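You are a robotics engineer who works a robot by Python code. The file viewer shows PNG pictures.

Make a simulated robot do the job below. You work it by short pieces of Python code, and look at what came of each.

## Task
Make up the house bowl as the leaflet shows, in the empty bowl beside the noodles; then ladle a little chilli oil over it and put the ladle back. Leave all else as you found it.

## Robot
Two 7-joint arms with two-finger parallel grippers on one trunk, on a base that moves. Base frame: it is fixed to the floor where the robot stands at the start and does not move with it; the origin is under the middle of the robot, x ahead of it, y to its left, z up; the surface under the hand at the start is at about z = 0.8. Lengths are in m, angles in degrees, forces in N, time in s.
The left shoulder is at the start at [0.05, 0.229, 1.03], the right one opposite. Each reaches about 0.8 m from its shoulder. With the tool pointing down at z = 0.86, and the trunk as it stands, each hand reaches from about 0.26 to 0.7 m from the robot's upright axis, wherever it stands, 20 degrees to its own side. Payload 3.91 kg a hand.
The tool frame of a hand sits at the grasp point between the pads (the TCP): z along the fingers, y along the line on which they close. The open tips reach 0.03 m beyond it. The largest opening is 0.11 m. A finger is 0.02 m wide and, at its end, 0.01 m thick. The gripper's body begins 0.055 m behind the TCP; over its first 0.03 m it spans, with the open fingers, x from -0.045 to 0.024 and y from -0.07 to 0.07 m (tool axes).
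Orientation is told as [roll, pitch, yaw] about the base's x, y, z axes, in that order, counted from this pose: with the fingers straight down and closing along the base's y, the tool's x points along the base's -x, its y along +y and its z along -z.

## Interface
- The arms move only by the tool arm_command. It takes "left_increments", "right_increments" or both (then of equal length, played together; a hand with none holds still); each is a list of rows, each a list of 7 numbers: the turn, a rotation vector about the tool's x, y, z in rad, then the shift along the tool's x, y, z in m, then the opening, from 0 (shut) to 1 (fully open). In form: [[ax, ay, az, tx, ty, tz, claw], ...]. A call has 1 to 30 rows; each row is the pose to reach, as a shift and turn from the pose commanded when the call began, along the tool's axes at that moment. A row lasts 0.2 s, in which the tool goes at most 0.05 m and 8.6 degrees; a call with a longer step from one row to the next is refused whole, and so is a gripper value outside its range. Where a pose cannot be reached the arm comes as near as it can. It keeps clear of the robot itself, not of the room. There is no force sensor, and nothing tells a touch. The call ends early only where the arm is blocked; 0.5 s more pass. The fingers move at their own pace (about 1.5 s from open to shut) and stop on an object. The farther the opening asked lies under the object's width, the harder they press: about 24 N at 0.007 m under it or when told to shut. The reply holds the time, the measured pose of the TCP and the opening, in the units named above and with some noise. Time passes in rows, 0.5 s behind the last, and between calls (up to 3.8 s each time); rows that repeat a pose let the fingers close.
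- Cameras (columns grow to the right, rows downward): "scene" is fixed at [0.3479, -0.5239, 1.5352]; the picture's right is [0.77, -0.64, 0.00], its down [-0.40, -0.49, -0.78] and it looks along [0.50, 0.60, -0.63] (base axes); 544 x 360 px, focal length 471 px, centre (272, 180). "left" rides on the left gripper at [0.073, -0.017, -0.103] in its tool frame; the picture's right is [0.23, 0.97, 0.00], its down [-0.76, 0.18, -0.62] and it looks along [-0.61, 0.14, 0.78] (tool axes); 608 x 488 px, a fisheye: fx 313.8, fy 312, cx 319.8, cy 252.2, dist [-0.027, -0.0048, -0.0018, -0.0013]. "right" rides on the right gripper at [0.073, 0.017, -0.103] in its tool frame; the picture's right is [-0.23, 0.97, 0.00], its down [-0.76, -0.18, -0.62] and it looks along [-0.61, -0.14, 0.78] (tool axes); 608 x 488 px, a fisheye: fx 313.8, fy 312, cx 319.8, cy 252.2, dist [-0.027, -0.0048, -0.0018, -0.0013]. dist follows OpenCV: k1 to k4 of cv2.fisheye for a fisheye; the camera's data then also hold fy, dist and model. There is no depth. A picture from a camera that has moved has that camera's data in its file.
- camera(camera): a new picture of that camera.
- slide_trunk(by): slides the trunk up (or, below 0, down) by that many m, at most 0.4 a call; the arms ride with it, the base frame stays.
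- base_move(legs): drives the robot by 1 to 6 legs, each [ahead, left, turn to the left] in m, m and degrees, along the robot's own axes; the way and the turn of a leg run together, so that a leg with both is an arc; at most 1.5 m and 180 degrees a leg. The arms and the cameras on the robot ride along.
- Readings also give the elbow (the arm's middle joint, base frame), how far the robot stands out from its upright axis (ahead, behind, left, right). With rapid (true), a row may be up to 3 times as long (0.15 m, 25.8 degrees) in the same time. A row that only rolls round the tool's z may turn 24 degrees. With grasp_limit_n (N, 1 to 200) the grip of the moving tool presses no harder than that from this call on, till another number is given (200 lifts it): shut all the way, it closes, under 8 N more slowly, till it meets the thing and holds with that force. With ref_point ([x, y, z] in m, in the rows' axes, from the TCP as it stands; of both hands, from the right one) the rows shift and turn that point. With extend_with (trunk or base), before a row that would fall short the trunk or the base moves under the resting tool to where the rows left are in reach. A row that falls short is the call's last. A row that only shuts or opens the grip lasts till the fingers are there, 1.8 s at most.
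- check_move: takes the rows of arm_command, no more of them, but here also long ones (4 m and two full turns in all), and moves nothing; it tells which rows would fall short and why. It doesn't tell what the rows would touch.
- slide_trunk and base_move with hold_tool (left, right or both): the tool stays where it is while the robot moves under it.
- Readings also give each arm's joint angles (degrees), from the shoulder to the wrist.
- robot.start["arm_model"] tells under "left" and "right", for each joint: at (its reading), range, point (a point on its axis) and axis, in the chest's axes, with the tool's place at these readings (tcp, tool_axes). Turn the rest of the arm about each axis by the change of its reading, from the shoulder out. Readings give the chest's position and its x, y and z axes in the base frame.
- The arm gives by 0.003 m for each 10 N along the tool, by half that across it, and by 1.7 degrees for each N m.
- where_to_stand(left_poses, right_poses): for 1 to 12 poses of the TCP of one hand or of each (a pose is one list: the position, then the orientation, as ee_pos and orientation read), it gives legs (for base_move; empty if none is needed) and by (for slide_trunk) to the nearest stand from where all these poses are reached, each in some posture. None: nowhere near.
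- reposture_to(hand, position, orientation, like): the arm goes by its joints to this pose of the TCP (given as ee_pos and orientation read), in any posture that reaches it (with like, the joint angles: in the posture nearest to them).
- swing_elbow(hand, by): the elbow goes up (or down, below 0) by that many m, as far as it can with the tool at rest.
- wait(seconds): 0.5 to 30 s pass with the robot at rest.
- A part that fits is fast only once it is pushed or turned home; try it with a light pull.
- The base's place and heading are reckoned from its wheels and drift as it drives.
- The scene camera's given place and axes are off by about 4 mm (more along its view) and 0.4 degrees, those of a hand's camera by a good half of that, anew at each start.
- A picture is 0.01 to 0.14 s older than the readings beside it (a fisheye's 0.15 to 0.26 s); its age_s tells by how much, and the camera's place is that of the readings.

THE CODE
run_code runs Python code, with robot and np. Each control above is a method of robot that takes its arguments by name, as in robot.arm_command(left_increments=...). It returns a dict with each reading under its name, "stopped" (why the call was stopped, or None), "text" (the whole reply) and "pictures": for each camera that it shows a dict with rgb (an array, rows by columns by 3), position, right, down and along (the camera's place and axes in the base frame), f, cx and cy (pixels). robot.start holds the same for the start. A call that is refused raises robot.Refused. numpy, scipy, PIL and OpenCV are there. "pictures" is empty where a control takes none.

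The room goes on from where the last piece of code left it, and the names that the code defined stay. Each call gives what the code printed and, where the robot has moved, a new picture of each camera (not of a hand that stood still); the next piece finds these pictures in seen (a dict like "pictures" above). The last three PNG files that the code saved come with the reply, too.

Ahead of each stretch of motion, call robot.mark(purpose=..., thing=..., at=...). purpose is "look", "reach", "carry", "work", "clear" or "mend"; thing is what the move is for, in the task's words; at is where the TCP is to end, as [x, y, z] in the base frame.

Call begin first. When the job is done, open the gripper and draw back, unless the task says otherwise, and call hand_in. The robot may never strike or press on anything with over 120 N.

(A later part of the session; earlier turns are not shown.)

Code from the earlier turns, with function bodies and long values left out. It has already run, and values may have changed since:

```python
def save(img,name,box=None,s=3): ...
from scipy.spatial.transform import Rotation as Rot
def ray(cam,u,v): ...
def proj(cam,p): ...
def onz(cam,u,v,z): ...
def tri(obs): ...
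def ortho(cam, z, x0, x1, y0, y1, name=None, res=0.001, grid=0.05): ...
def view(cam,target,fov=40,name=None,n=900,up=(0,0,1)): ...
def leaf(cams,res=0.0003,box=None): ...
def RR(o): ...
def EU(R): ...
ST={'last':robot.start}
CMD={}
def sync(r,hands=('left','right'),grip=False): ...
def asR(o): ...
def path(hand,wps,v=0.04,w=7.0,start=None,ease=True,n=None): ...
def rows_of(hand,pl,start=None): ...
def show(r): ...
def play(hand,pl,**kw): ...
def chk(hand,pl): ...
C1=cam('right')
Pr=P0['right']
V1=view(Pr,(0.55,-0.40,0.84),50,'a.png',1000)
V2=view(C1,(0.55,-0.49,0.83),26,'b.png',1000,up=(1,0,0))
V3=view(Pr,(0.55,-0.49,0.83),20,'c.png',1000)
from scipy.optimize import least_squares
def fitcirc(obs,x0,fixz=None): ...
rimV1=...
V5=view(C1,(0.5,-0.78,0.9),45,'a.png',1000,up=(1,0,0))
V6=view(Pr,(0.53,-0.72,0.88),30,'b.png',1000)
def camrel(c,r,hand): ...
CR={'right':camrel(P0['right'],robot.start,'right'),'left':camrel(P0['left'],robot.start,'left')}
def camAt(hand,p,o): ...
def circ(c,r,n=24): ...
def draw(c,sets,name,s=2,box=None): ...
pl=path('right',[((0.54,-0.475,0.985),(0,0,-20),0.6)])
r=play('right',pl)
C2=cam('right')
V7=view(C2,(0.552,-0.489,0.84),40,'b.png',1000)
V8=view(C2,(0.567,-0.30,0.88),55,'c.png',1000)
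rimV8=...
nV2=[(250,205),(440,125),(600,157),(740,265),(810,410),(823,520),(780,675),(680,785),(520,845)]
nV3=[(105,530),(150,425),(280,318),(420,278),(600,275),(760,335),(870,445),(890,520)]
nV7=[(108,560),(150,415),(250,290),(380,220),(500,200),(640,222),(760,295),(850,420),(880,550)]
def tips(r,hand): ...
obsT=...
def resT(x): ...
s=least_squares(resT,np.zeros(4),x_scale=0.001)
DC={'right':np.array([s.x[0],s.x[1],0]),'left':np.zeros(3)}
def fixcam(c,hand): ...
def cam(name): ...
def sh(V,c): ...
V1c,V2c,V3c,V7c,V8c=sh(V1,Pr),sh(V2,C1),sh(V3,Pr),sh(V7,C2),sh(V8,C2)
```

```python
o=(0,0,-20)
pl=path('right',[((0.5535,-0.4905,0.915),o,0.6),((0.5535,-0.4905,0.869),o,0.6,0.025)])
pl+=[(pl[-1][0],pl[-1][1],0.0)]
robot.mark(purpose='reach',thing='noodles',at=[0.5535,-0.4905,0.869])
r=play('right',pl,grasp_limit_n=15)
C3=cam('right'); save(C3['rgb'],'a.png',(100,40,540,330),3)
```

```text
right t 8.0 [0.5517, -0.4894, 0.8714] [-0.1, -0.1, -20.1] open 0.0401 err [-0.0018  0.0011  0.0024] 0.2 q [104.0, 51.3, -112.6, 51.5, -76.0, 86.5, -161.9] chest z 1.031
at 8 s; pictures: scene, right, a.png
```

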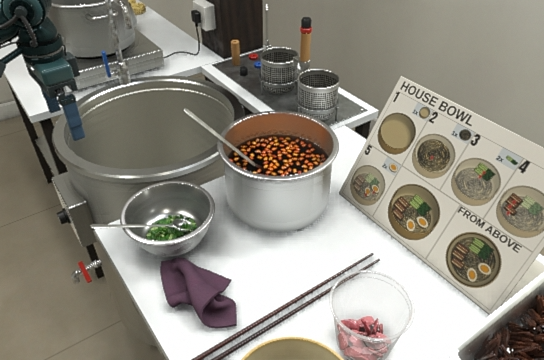

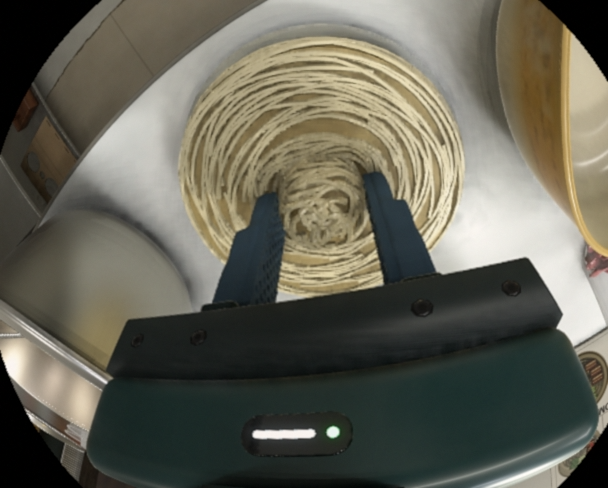

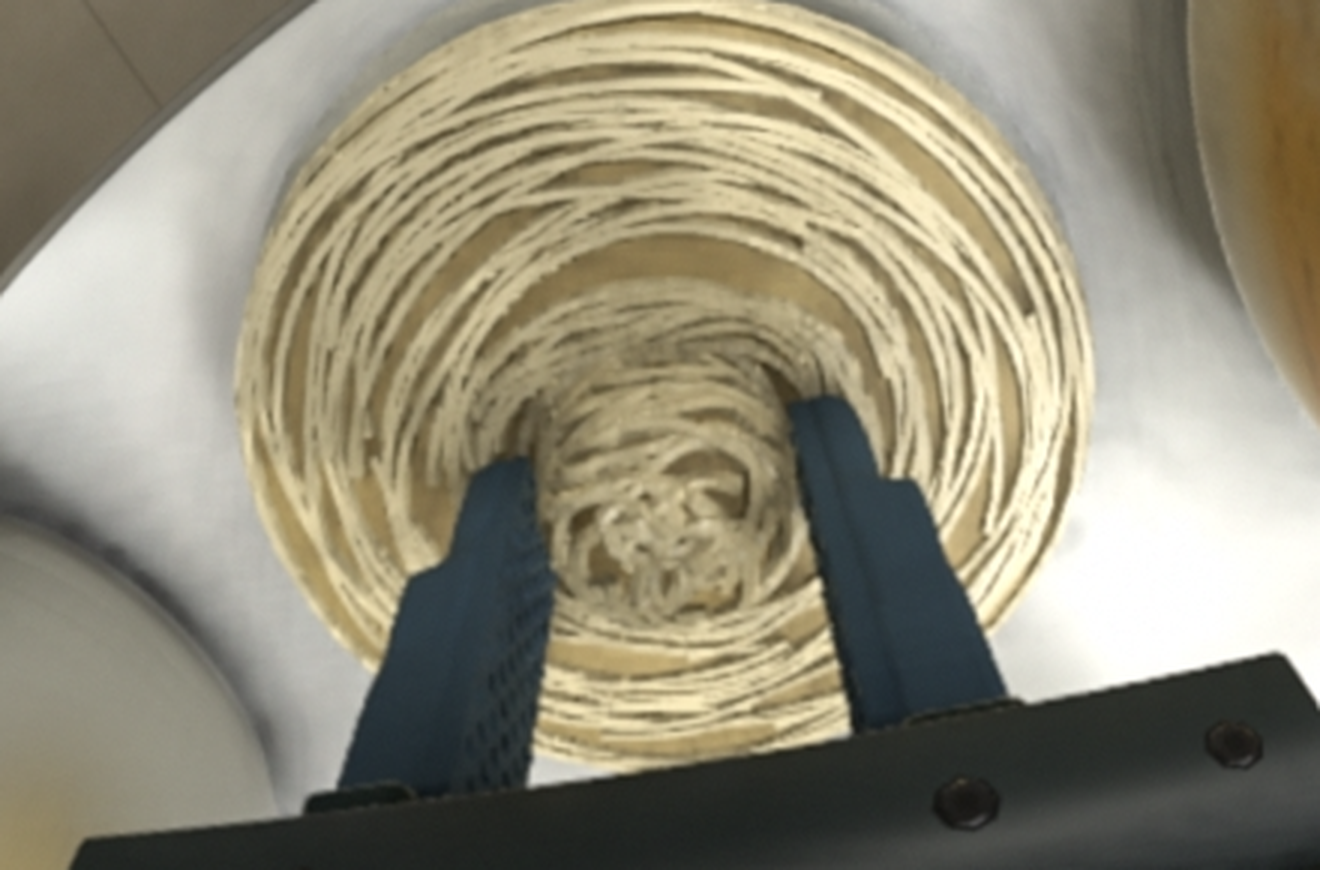

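```python
BOWL=np.array([0.5688,-0.2928,0.884])
pl=path('right',[((0.5535,-0.4905,0.925),o,0,0.025),((0.556,-0.47,0.972),o,0,0.03),((0.565,-0.35,0.98),o,0,0.035),((0.570,-0.2928,0.968),o,0,0.03)])
robot.mark(purpose='carry',thing='noodles',at=[0.570,-0.293,0.875])
r=play('right',pl)
C4=cam('right'); p=np.array(r['right_ee_pos'])
draw(C4,[circ(BOWL,.0924,48),circ((p[0],p[1],p[2]-0.0375),.075,48)],'a.png',2.5,(0,0,608,330))
```

```text
right t 10.6 [0.5688, -0.2926, 0.9672] [-0.1, 0.0, -20.1] open 0.0401 err [-0.0012  0.0002 -0.0008] 0.1 q [114.1, 36.8, -109.8, 64.1, -70.8, 94.0, -135.3] chest z 1.0304
at 11 s; pictures: scene, right, a.png
```

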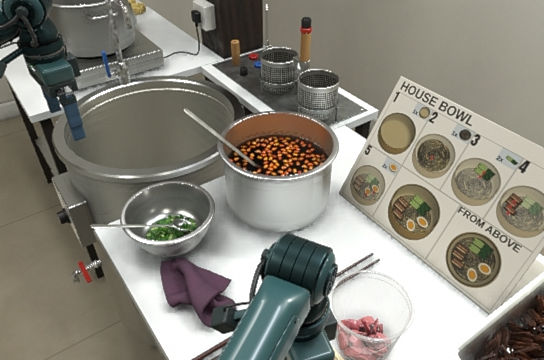

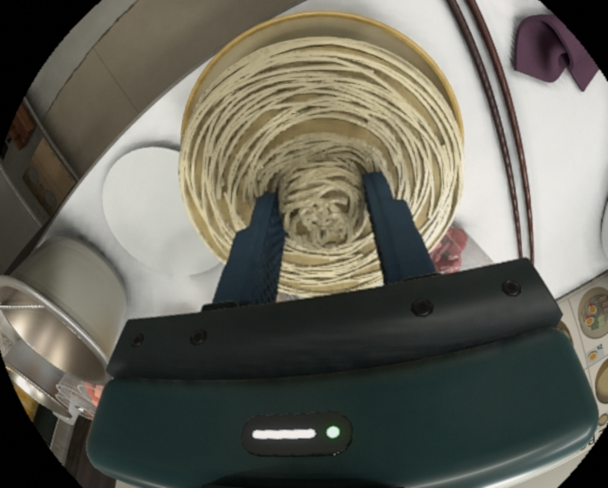

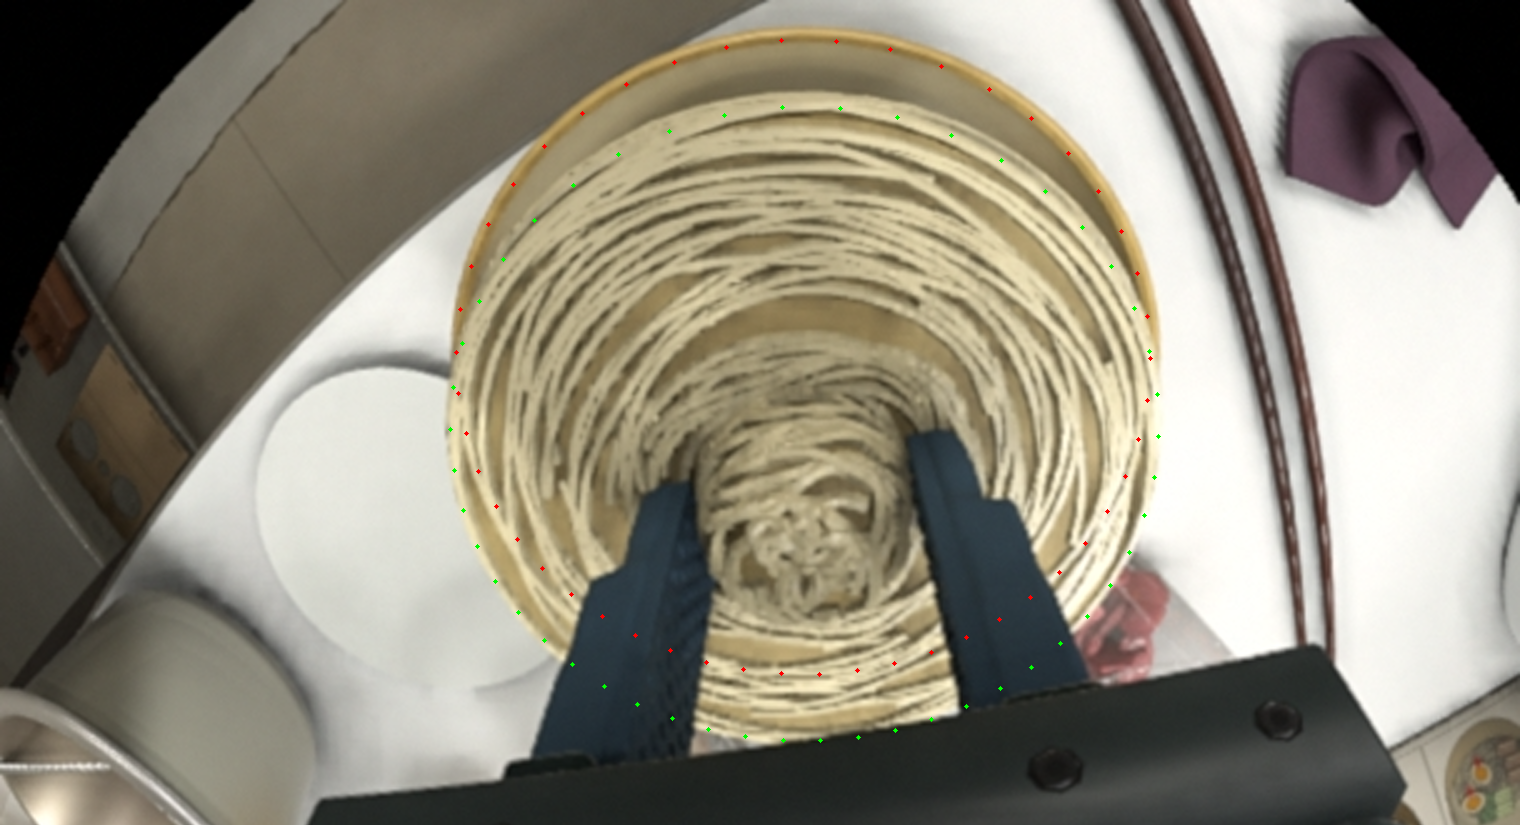

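```python
pl=path('right',[((0.570,-0.2928,0.895),o,0,0.03),((0.570,-0.2928,0.874),o,0,0.012)])
r=play('right',pl)
C5=cam('right'); p=np.array(r['right_ee_pos'])
draw(C5,[circ(BOWL,.0924,48),circ((p[0],p[1],p[2]-0.0375),.075,48)],'a.png',2.5,(0,0,608,330))
```

```text
right t 12.1 [0.5687, -0.2921, 0.8748] [-0.1, 0.0, -20.1] open 0.0401 err [-0.0013  0.0007  0.0008] 0.1 q [105.4, 39.5, -111.0, 69.6, -75.0, 84.0, -132.8] chest z 1.0305
at 12 s; pictures: scene, right, a.png
```

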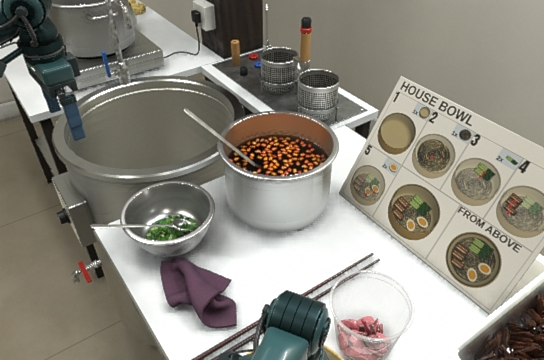

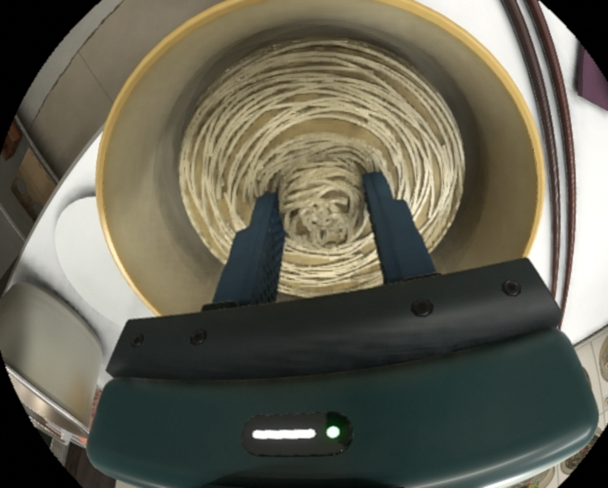

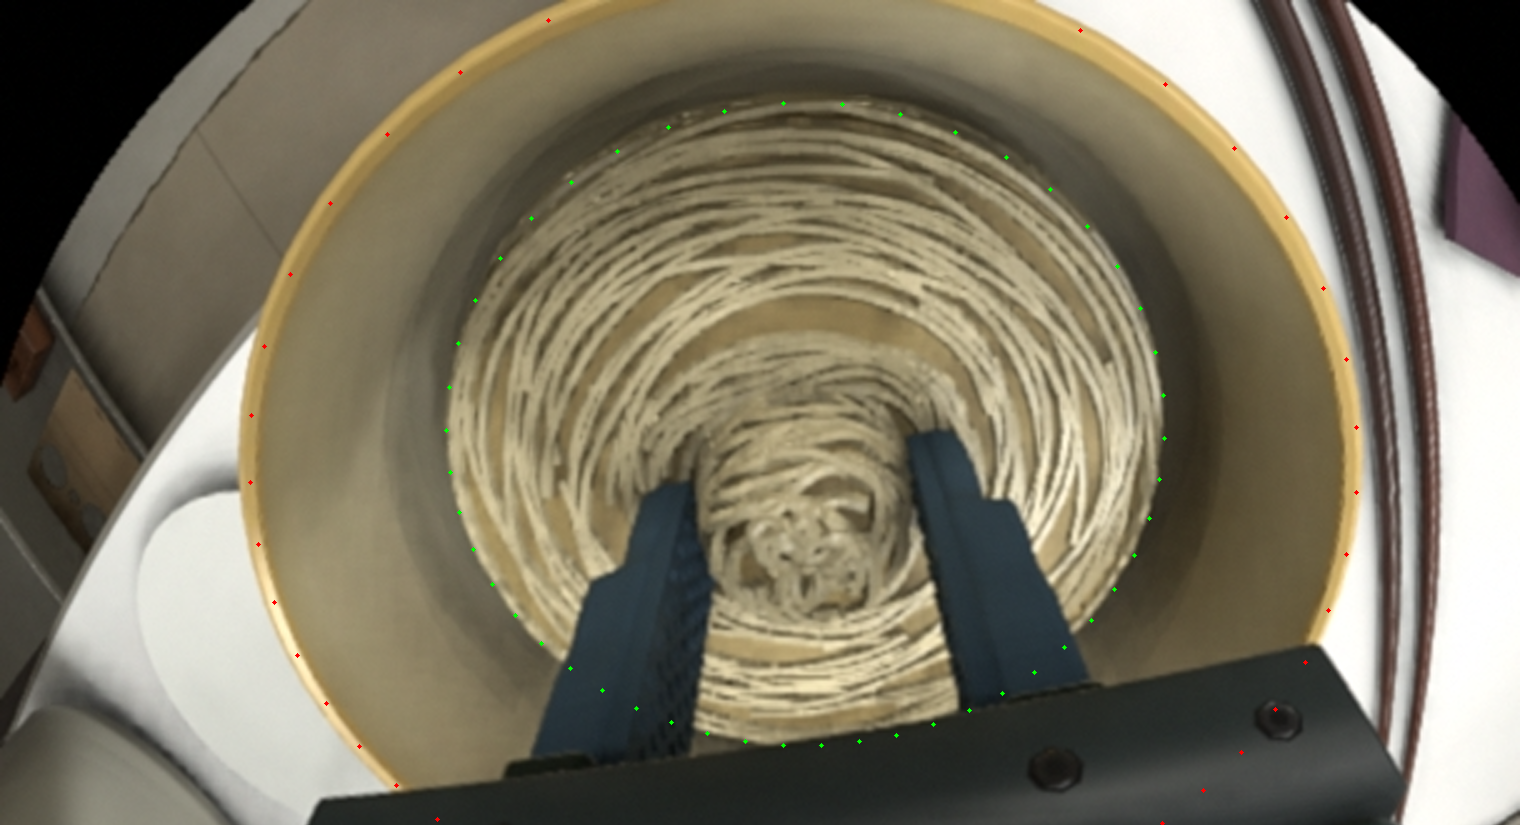

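```python
C1c,C2c,Prc=fixcam(C1,'right'),fixcam(C2,'right'),fixcam(Pr,'right')
def plane(c,a,b):
    n=np.cross(ray(c,*a)[0],ray(c,*b)[0]); n/=np.linalg.norm(n); return n,n@c['position']
def onplane(c,u,v,pl):
    d=ray(c,u,v)[0]; return c['position']+d*(pl[1]-pl[0]@c['position'])/(pl[0]@d)
pl2=plane(C2c,(0,662/2.5),(390/2.5,665/2.5))
pl3=plane(sh(V6,Pr),(580,503),(640,457))
for q in (pl2,pl3):
    print(onplane(C1c,320/2.5,515/2.5,q),onplane(C1c,610/2.5,347/2.5,q))
V5c,V6c=sh(V5,C1),sh(V6,Pr)
print('pot',fitcirc([(V5c,[(200,420),(235,230),(380,135),(500,190),(575,330),(590,470),(555,590),(420,700),(300,660),(225,540)]),(V6c,[(190,415),(260,345),(400,313),(500,310),(250,495),(400,533),(550,538),(680,515)])],[.53,-.72,.94,.11]))
print(robot.where_to_stand(right_poses=[[0.57,-0.29,0.87,0,0,-95],[0.57,-0.29,1.05,0,0,-95],[0.56,-1.05,0.84,0,0,-95],[0.46,-0.9,0.84,0,0,-95],[0.52,-0.95,1.08,0,0,-95],[0.57,-0.7,1.08,0,0,-95]])['text'])
```

```text
[ 0.37719513 -0.78419173  0.97032359] [ 0.56123404 -0.75018877  0.80910531]
[ 0.37993386 -0.77453265  0.97685307] [ 0.55949718 -0.7390496   0.82180584]
pot (array([ 0.5317, -0.7112,  0.9225,  0.1133]), 0.0015)
legs: [[0.225, -0.375, 0.0]]
by: 0.0
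at 12 s; pictures: scene
```

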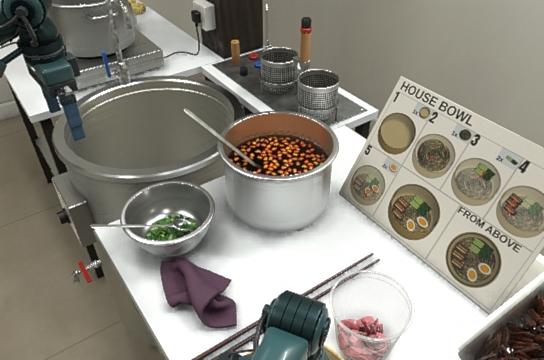

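```python
ortho(C1c,0.0,-1.0,1.0,-1.8,0.2,'a.png',res=0.002,grid=0.2)
ortho(Prc,0.0,-0.6,1.0,-1.6,0.8,'b.png',res=0.002,grid=0.2)
ortho(C2c,0.0,-1.0,1.0,-1.8,0.2,'c.png',res=0.002,grid=0.2)
print(ST['last']['stands out'])
AM=robot.start['arm_model']
def fk(hand,q):
    m=AM[hand]; R=np.eye(3); t=np.zeros(3); pts=[]
    for i in range(7):
        a=np.array(m['axis'][i]); a=a/np.linalg.norm(a); p=np.array(m['point'][i])
        pts.append(R@p+t)
        Ri=Rot.from_rotvec(a*np.radians(q[i]-m['at'][i])).as_matrix()
        t=t+R@(p-Ri@p); R=R@Ri
    return R@np.array(m['tcp'])+t, R@np.array(m['tool_axes']).T, np.array(pts)
rr=ST['last']; p,R,pts=fk('right',rr['right_joint angles']); print(p+rr['chest position'],EU(R),rr['right_ee_pos'])
def ik(hand,p,R,stand,q0,margin=3,wq=0.002):
    x,y,h,z=stand; Rb=Rot.from_euler('z',h,degrees=True).as_matrix()
    pl_=Rb.T@(np.array(p)-[x,y,z]); Rl=Rb.T@asR(R)
    rg=np.array(AM[hand]['range']); lo=rg[:,0]+margin; hi=rg[:,1]-margin
    q0=np.clip(np.array(q0,float),lo+1e-3,hi-1e-3)
    def f(q):
        a,B,_=fk(hand,q)
        return np.r_[(a-pl_)*100,Rot.from_matrix(B.T@Rl).as_rotvec()*20,(q-q0)*wq]
    s=least_squares(f,q0,bounds=(lo,hi))
    a,B,pts=fk(hand,s.x)
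    return s.x,np.linalg.norm(a-pl_),np.degrees(Rot.from_matrix(B.T@Rl).magnitude()),pts@Rb.T+[x,y,z]
q0=rr['right_joint angles']
T=[((0.62,-0.297,0.87),-95),((0.60,-0.297,1.0),-95),((0.585,-0.245,0.87),-95),((0.585,-0.245,1.0),-95),((0.52,-0.32,0.87),-140),((0.56,-0.7,1.0),-95),((0.555,-1.01,0.835),-95),((0.555,-1.01,1.0),-95),((0.46,-0.88,0.835),-95),((0.55,-1.1,0.835),-95)]
for stand in [(0.1,-0.39,0,1.03),(0.01,-0.45,25,1.06),(0.02,-0.47,35,1.08)]:
    print(stand); q=q0
    for p,yw in T:
        q,e,a,pts=ik('right',p,(0,0,yw),stand,q); print('  ',p,np.round(q),round(e,4),round(a,1),np.round(pts[3],2))
```

```text
[0.617, 0.295, 0.466, 0.481]
[ 0.56827013 -0.29186179  0.87410229] [-1.56911368e-02  4.94133722e-04 -2.00685147e+01] [0.5687, -0.2921, 0.8748]
(0.1, -0.39, 0, 1.03)
   (0.62, -0.297, 0.87) [ 104.  -12. -112.   50.  -63.   81.  -28.] 0.0 0.0 [ 0.44 -0.54  1.1 ]
   (0.6, -0.297, 1.0) [ 117.  -12. -105.   47.  -57.   94.  -29.] 0.0 0.0 [ 0.42 -0.54  1.16]
   (0.585, -0.245, 0.87) [ 105.  -19. -111.   48.  -62.   81.  -23.] 0.0 0.0 [ 0.43 -0.5   1.1 ]
   (0.585, -0.245, 1.0) [110. -20. -90.  38. -72. 100. -25.] 0.0033 0.9 [ 0.42 -0.49  1.13]
   (0.52, -0.32, 0.87) [ 104.    2. -101.   85.  -75.   81.   41.] 0.0 0.0 [ 0.45 -0.61  1.1 ]
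   (0.56, -0.7, 1.0) [115.  56. -95.  93. -75. 105. -46.] 0.0 0.0 [ 0.32 -0.87  1.11]
   (0.555, -1.01, 0.835) [  98.   70. -104.   53.  -84.   86. -102.] 0.0 0.0 [ 0.27 -0.9   1.04]
   (0.555, -1.01, 1.0) [ 118.   62. -104.   41.  -90.  107. -107.] 0.0 0.0 [ 0.3  -0.88  1.1 ]
   (0.46, -0.88, 0.835) [ 111.   91. -111.  104.  -91.   90.  -72.] 0.0 0.0 [ 0.16 -0.93  1.03]
   (0.55, -1.1, 0.835) [  90.   54. -102.    8.  -79.   87. -131.] 0.0075 2.0 [ 0.35 -0.86  1.03]
(0.01, -0.45, 25, 1.06)
   (0.62, -0.297, 0.87) [ 100.    9. -115.   45.  -66.   80.  -28.] 0.0 0.0 [ 0.44 -0.54  1.1 ]
   (0.6, -0.297, 1.0) [ 112.    9. -112.   46.  -62.   92.  -27.] 0.0 0.0 [ 0.43 -0.54  1.17]
   (0.585, -0.245, 0.87) [  99.    2. -115.   42.  -66.   81.  -23.] 0.0 0.0 [ 0.43 -0.5   1.1 ]
   (0.585, -0.245, 1.0) [ 109.   -2. -111.   32.  -62.   95.  -28.] 0.0 0.0 [ 0.41 -0.48  1.15]
   (0.52, -0.32, 0.87) [ 112.   18. -124.   82.  -64.   68.   38.] 0.0 0.0 [ 0.44 -0.59  1.16]
   (0.56, -0.7, 1.0) [ 134.   79. -117.   97.  -80.  105.  -42.] 0.0 0.0 [ 0.34 -0.88  1.11]
   (0.555, -1.01, 0.835) [ 125.   98. -124.   59.  -95.   89.  -98.] 0.0 0.0 [ 0.27 -0.92  1.03]
   (0.555, -1.01, 1.0) [  36.   93.  -10.   53. -105.  112. -101.] 0.0004 0.1 [ 0.29 -0.91  1.08]
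   (0.46, -0.88, 0.835) [ 43. 118. -71. 107. -76.  63. -71.] 0.0 0.0 [ 0.2  -0.93  1.16]
   (0.55, -1.1, 0.835) [  72.   79.  -73.   11.  -90.   87. -129.] 0.0004 0.1 [ 0.35 -0.88  1.04]
(0.02, -0.47, 35, 1.08)
   (0.62, -0.297, 0.87) [ 103.   24. -120.   63.  -67.   74.  -18.] 0.0 0.0 [ 0.49 -0.56  1.13]
   (0.6, -0.297, 1.0) [ 116.   25. -117.   65.  -63.   87.  -16.] 0.0 0.0 [ 0.47 -0.57  1.2 ]
   (0.585, -0.245, 0.87) [ 102.   16. -119.   59.  -66.   75.  -13.] 0.0 0.0 [ 0.48 -0.52  1.13]
   (0.585, -0.245, 1.0) [ 113.   15. -115.   55.  -62.   88.  -16.] 0.0 0.0 [ 0.46 -0.52  1.19]
   (0.52, -0.32, 0.87) [ 114.   29. -128.   92.  -68.   65.   46.] 0.0 0.0 [ 0.48 -0.59  1.18]
   (0.56, -0.7, 1.0) [110.  96. -87. 108. -85. 112. -37.] 0.0 0.0 [ 0.36 -0.89  1.08]
   (0.555, -1.01, 0.835) [ 105.  116. -105.   68.  -96.   87.  -97.] 0.0 0.0 [ 0.27 -0.93  1.04]
   (0.555, -1.01, 1.0) [  94.  110.  -68.   64. -103.  112.  -99.] 0.0 0.0 [ 0.29 -0.92  1.08]
   (0.46, -0.88, 0.835) [ 103.  135. -103.  113. -100.   90.  -71.] 0.0 0.0 [ 0.16 -0.93  1.03]
   (0.55, -1.1, 0.835) [ 112.  106. -110.   35.  -94.   86. -120.] 0.0 0.0 [ 0.32 -0.91  1.05]
at 12 s; pictures: a.png, b.png, c.png
```

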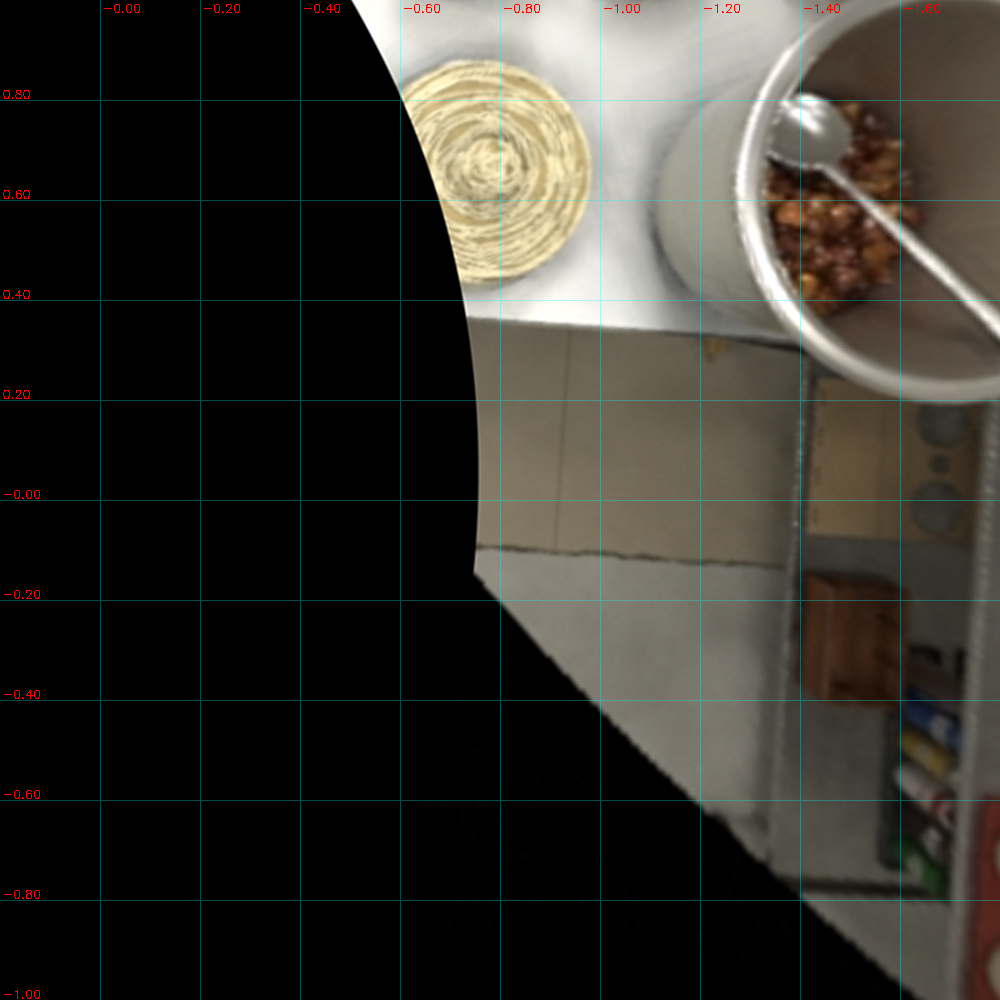

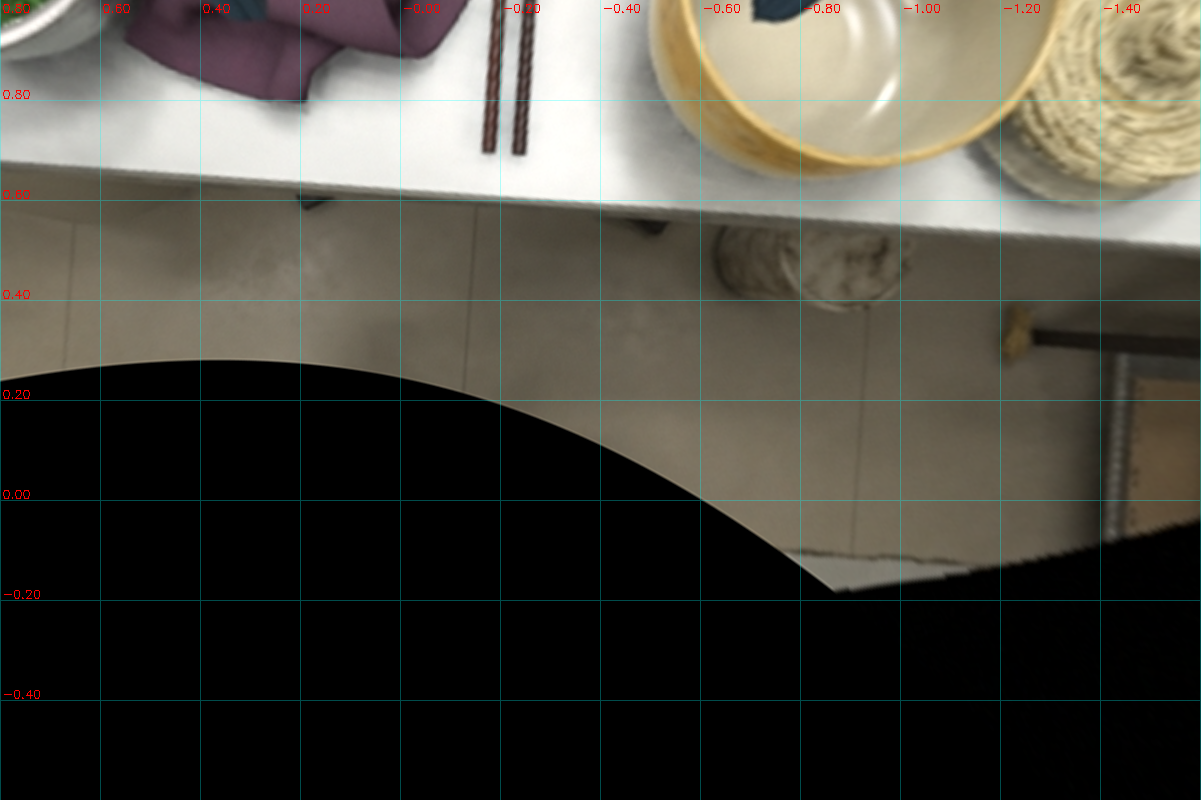

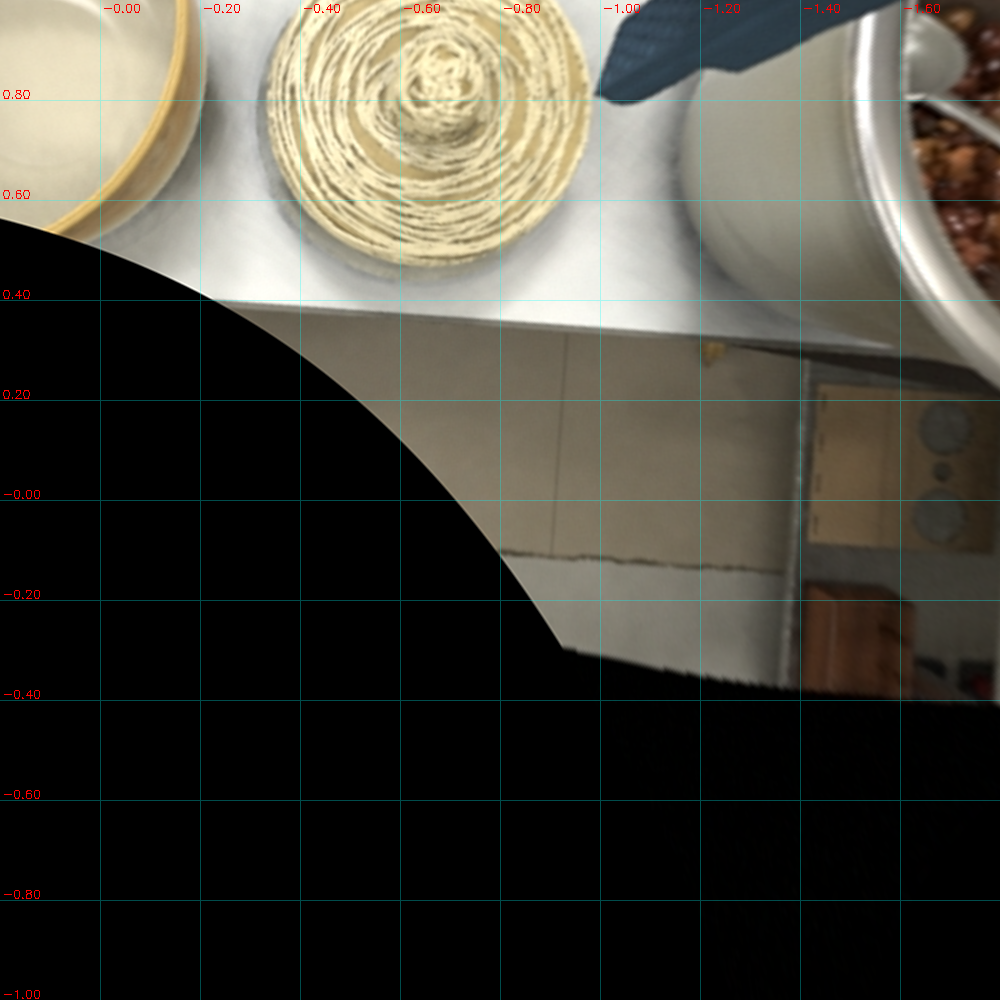

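```python
p,R,g=CMD['right']; p1=p+[0,0,-0.002]
robot.mark(purpose='clear',thing='noodles',at=[0.50,-0.29,0.99])
pl=[(p1,R,0.0),(p1,R,0.52)]
pl+=path('right',[((0.570,-0.2928,0.925),o,0.52,0.03),((0.50,-0.29,0.99),(0,0,-30),0.52)],start=pl[-1])
r=play('right',pl)
C6=cam('right'); draw(C6,[circ(BOWL,.0924,48),circ((BOWL[0],BOWL[1],0.834),.075,48)],'a.png',2.5,(0,0,608,330))
```

```text
right t 14.3 [0.5008, -0.2898, 0.9898] [-0.2, -0.1, -30.1] open 0.0572 err [ 0.0008  0.0002 -0.0002] 0.2 q [122.1, 47.0, -110.5, 84.5, -69.3, 95.9, -115.3] chest z 1.0282
at 14 s; pictures: scene, right, a.png
```

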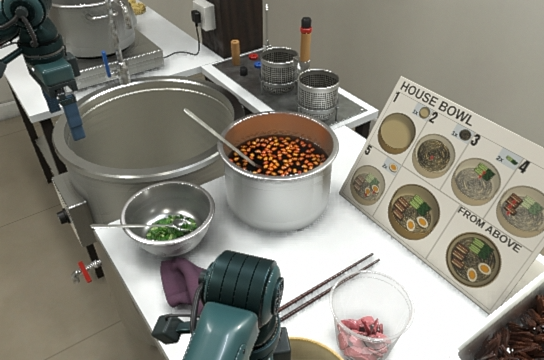

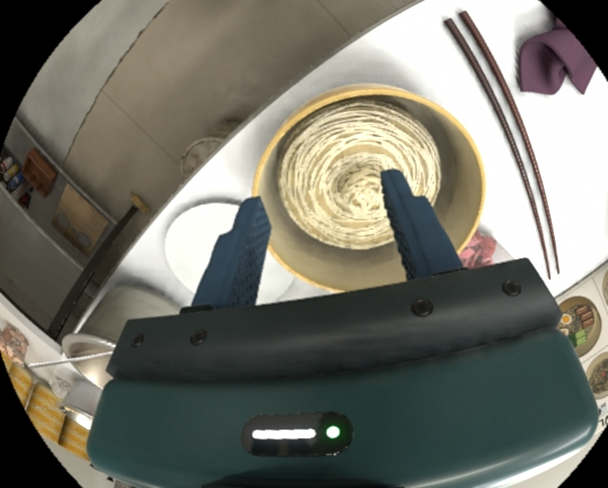

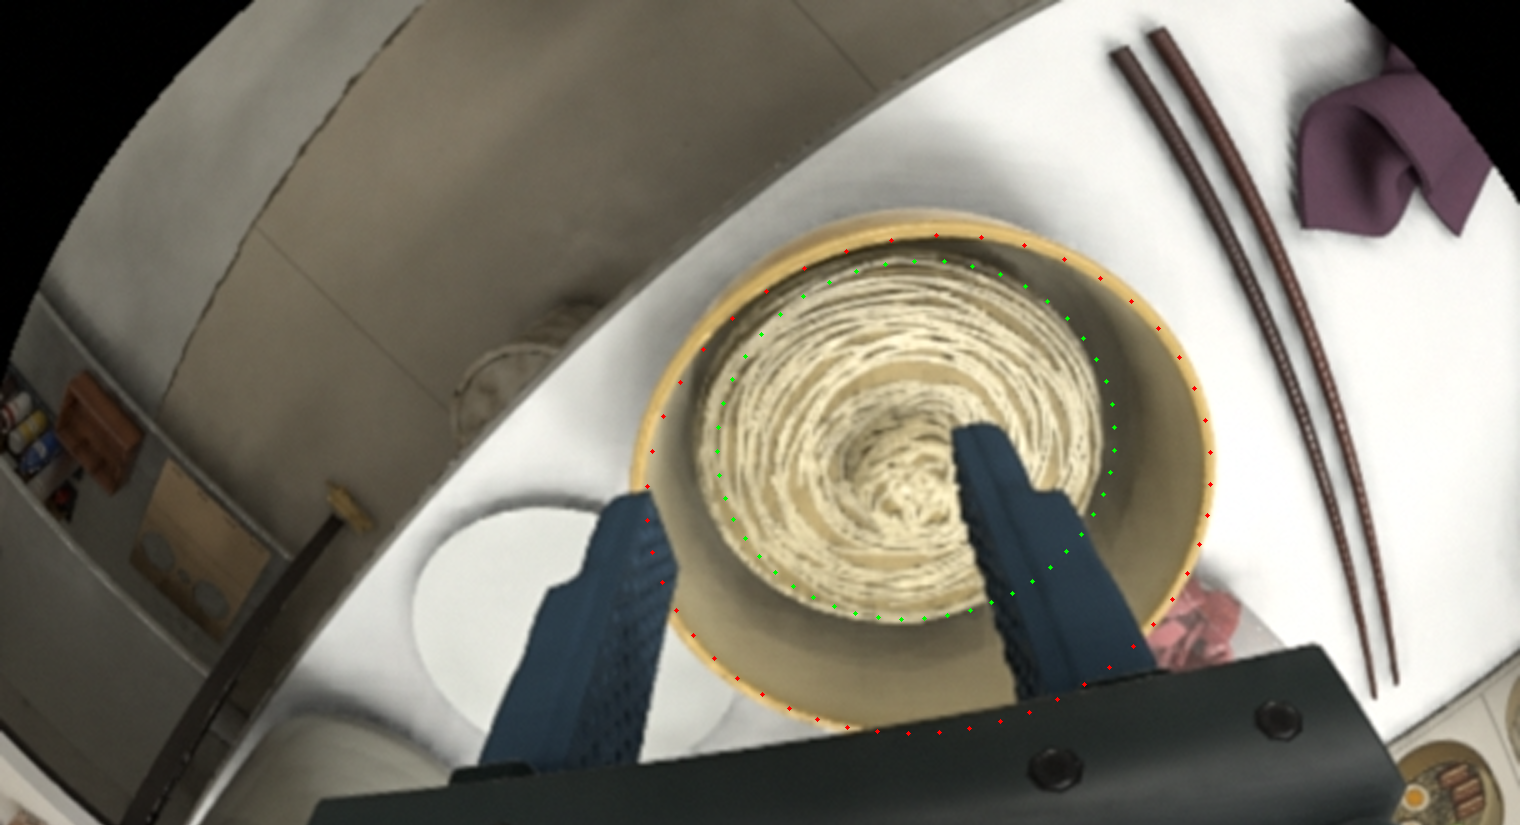

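```python
V9=view(C6,(0.569,-0.293,0.85),50,'a.png',1000)
C6b=cam('right')
print(C6['position'],C6b['position'])
```

```text
[ 0.4469937  -0.23943982  1.09230734] [ 0.4469937  -0.23943982  1.09230734]
at 14 s; pictures: a.png
```

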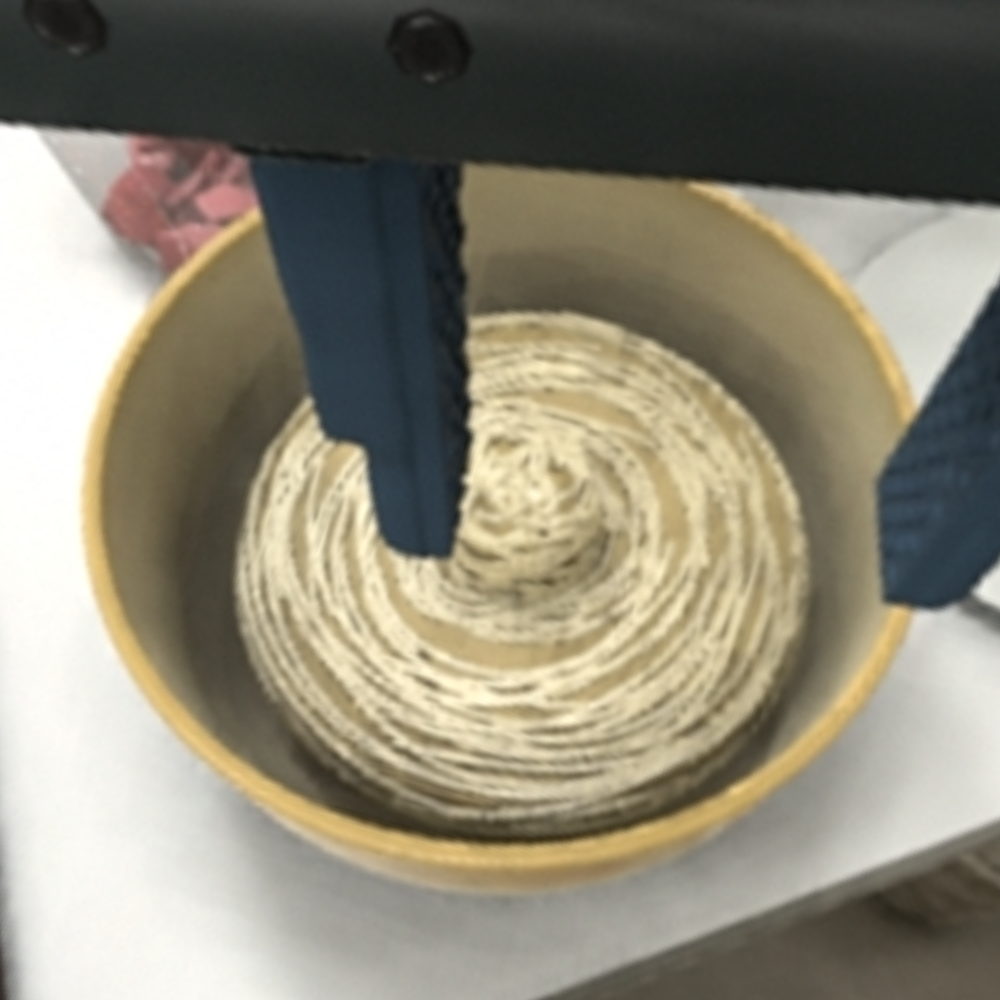

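```python
print('rim',fitcirc([(V9,[(92,500),(130,350),(230,235),(720,195),(830,285),(900,400),(890,630),(790,765),(650,840),(500,858),(350,832),(220,762),(120,630)])],[.57,-.29,.88,.09],0.884))
print('nest',fitcirc([(V9,[(237,580),(265,460),(530,311),(650,345),(750,420),(805,540),(800,620),(250,660)])],[.57,-.29,.88,.09],0.834))
print('knob',onz(V9,525,485,0.857))
robot.mark(purpose='reach',thing='greens on the toppings tray',at=[0.61,-0.47,1.10])
r=robot.slide_trunk(by=0.11); show(r)
# leg: way and turn run together (arc); work out the leg that ends at the chosen stand
def leg_to(cur,goal):
    h=np.radians(cur[2]); d=np.array(goal[:2])-cur[:2]
    d=np.array([np.cos(h)*d[0]+np.sin(h)*d[1],-np.sin(h)*d[0]+np.cos(h)*d[1]])
    th=np.radians(goal[2]-cur[2])
    if abs(th)<1e-4: return [*d,0.],[*d,0.]
    V=np.array([[np.sin(th),-(1-np.cos(th))],[1-np.cos(th),np.sin(th)]])/th
    return [*np.linalg.solve(V,d),np.degrees(th)],[*d,np.degrees(th)]
print(leg_to(np.array(r['robot x, y, heading']),(0.02,-0.455,28)))
print(r['text'])
```

```text
rim (array([ 0.5665, -0.2931,  0.884 ,  0.0932]), 0.0004)
nest (array([ 0.5641, -0.2968,  0.834 ,  0.0763]), 0.0007)
knob [ 0.5668951  -0.29896679  0.857     ]
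stopped None | time_s 16.2 | left_ee_pos [0.5166, 0.2915, 1.2085] | left_orientation [0.0, 0.0, 0.1] | left_opening 0.1099 | right_ee_pos [0.5001, -0.2896, 1.0986] | right_orientation [-0.2, 0.0, -30.0] | right_opening 0.0572 | right_joint angles [121.8, 47.1, -110.6, 84.6, -69.4, 95.7, -115.4] | left_joint angles [119.6, 38.4, -91.2, 64.8, -75.4, 115.3, -150.5] | right_elbow [0.247, -0.4423, 1.2503] | left_elbow [0.2724, 0.4057, 1.2657] | robot x, y, heading [0.0006, 0.0003, -0.3] | chest position [0.0008, -0.0004, 1.1411] | 
([np.float64(-0.091077136423009), np.float64(-0.45127986809500575), np.float64(28.3)], [np.float64(0.021783668402045417), np.float64(-0.4551921811619239), np.float64(28.3)])
time_s: 16.2
left_ee_pos: [0.5166, 0.2915, 1.2085]
left_orientation: [0.0, 0.0, 0.1]
left_opening: 0.1099
left_joint angles: [119.6, 38.4, -91.2, 64.8, -75.4, 115.3, -150.5]
left_elbow: [0.2724, 0.4057, 1.2657]
right_ee_pos: [0.5001, -0.2896, 1.0986]
right_orientation: [-0.2, 0.0, -30.0]
right_opening: 0.0572
right_joint angles: [121.8, 47.1, -110.6, 84.6, -69.4, 95.7, -115.4]
right_elbow: [0.247, -0.4423, 1.2503]
trunk travel left (down, up): [-0.36, 0.143]
robot x, y, heading: [0.0006, 0.0003, -0.3]
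stands out: [0.563, 0.295, 0.466, 0.513]
chest position: [0.0008, -0.0004, 1.1411]
chest axes: [[1.0, 0.0, -0.0002], [0.0, 1.0, 0.0], [0.0002, 0.0, 1.0]]
at 16 s; pictures: scene, right, left
```

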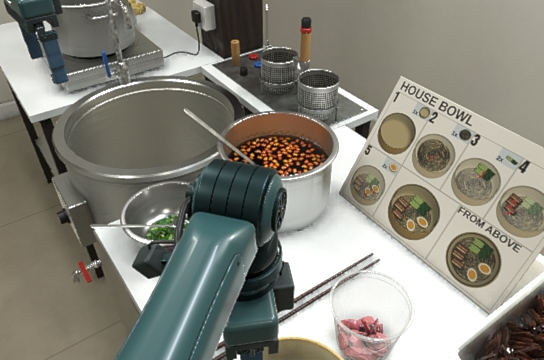

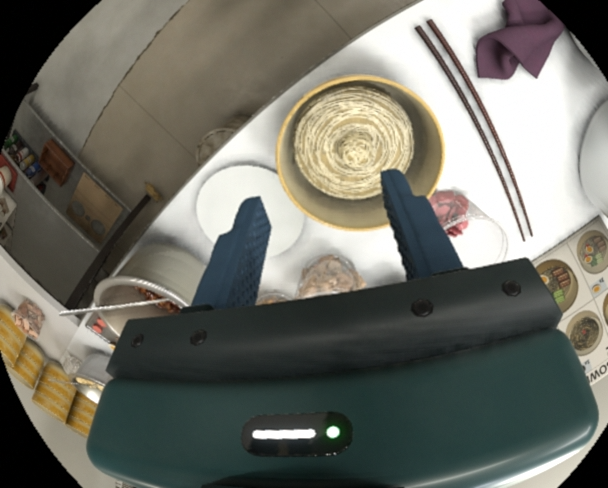

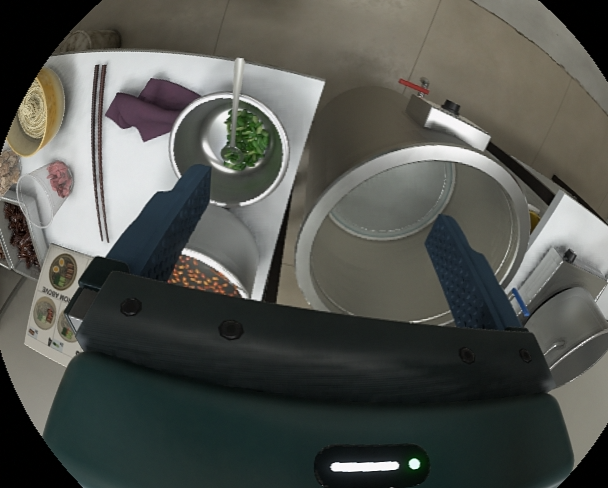

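```python
L1=cam('left'); C7=cam('right'); 
r=robot.base_move(legs=[[-0.091,-0.451,28.3]]); show(r); print(r['stands out']); sync(r); ST['last']=r
C8=cam('right'); L2=cam('left'); S2=cam('scene')
draw(C8,[circ(BOWL,.0924,48),circ((0.565,-0.297,0.834),.075,48),circ((0.5317,-0.7112,0.9225),.1133,48)],'a.png',2.5,(0,0,608,330))
```

```text
stopped None | time_s 20.7 | left_ee_pos [0.3385, 0.0513, 1.2085] | left_orientation [-0.1, 0.0, 28.6] | left_opening 0.1099 | right_ee_pos [0.6009, -0.4647, 1.0994] | right_orientation [-0.2, 0.0, -1.5] | right_opening 0.0572 | right_joint angles [121.9, 47.0, -110.6, 84.5, -69.4, 95.8, -115.4] | left_joint angles [119.7, 38.5, -91.2, 64.9, -75.4, 115.3, -150.5] | right_elbow [0.4481, -0.7249, 1.2517] | left_elbow [0.0687, 0.0358, 1.2677] | robot x, y, heading [0.0242, -0.4476, 28.5] | chest position [0.0238, -0.4511, 1.1404] | 
[0.563, 0.295, 0.466, 0.513]
at 21 s; pictures: scene, right, left, a.png
```

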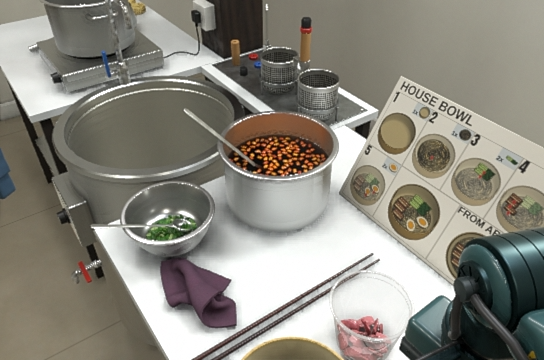

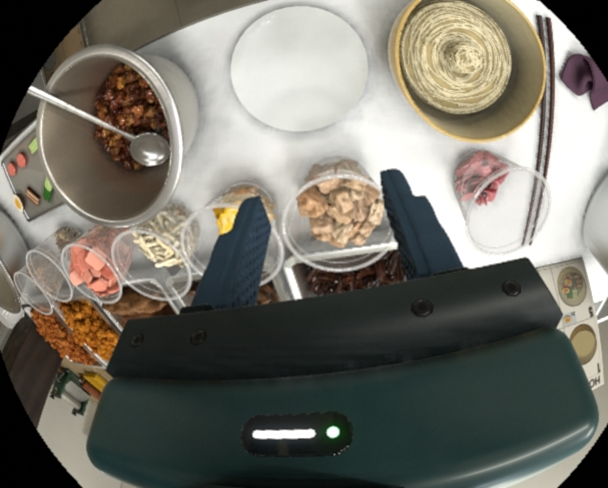

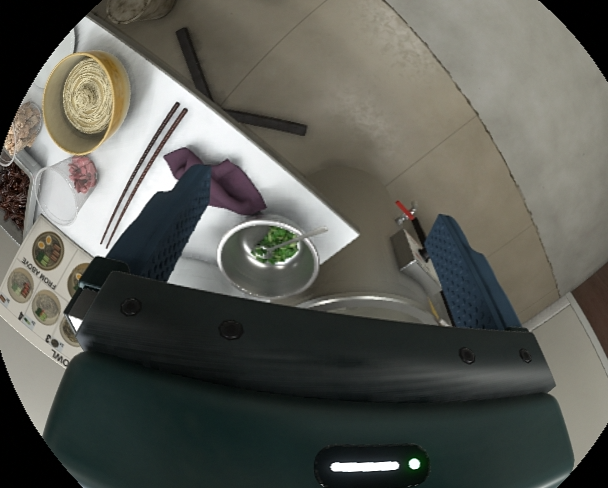

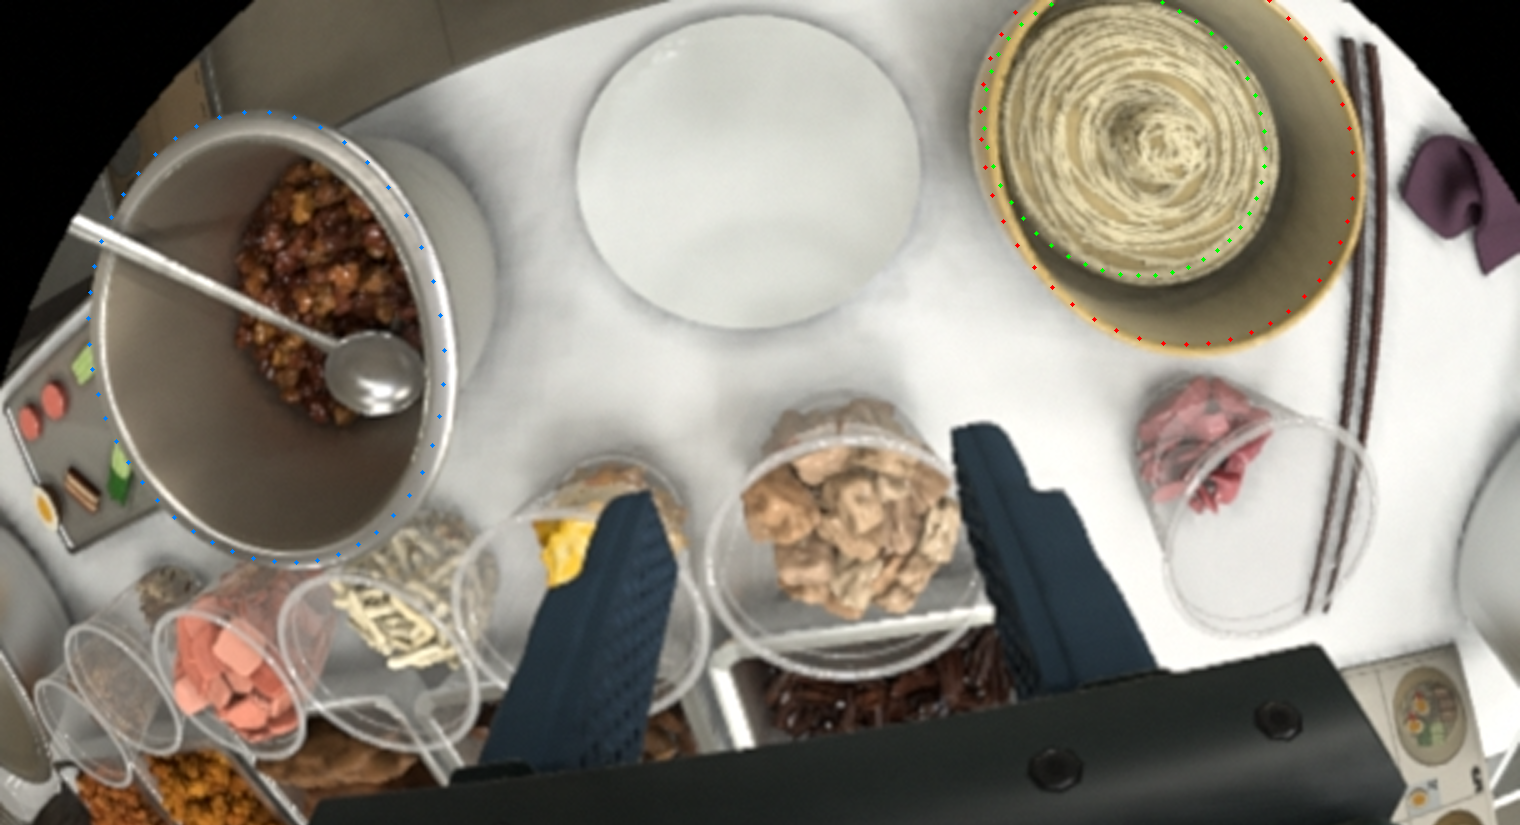

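```python
V10=view(C8,(0.569,-0.29,0.87),42,'a.png',1000)
V11=view(C8,(0.52,-1.03,0.81),30,'b.png',1000)
pl=path('right',[((0.57,-0.75,1.09),(0,0,-50),0.52),((0.51,-0.95,1.03),(0,0,-95),0.52)],v=0.045)
print(len(pl)); c=chk('right',pl)
if 'every row' in c['text']:
    robot.mark(purpose='reach',thing='greens on the toppings tray',at=[0.51,-0.95,1.03])
    r=play('right',pl)
    C9=cam('right')
    ortho(C9,0.81,0.38,0.68,-1.2,-0.78,'c.png',res=0.0003,grid=0.05)
```

```text
15
right hand would fall short: row 8, 9, 10, 11, 12, 13, 14, 15 (row 8: joint 1, 6 at its end (1 is at the shoulder); short by 0.013 m and 2.0 degrees; another posture of the arm reaches the last pose; with extend_with the robot looks for a place from which the rows are in reach)
at 21 s; pictures: scene, a.png, b.png
```

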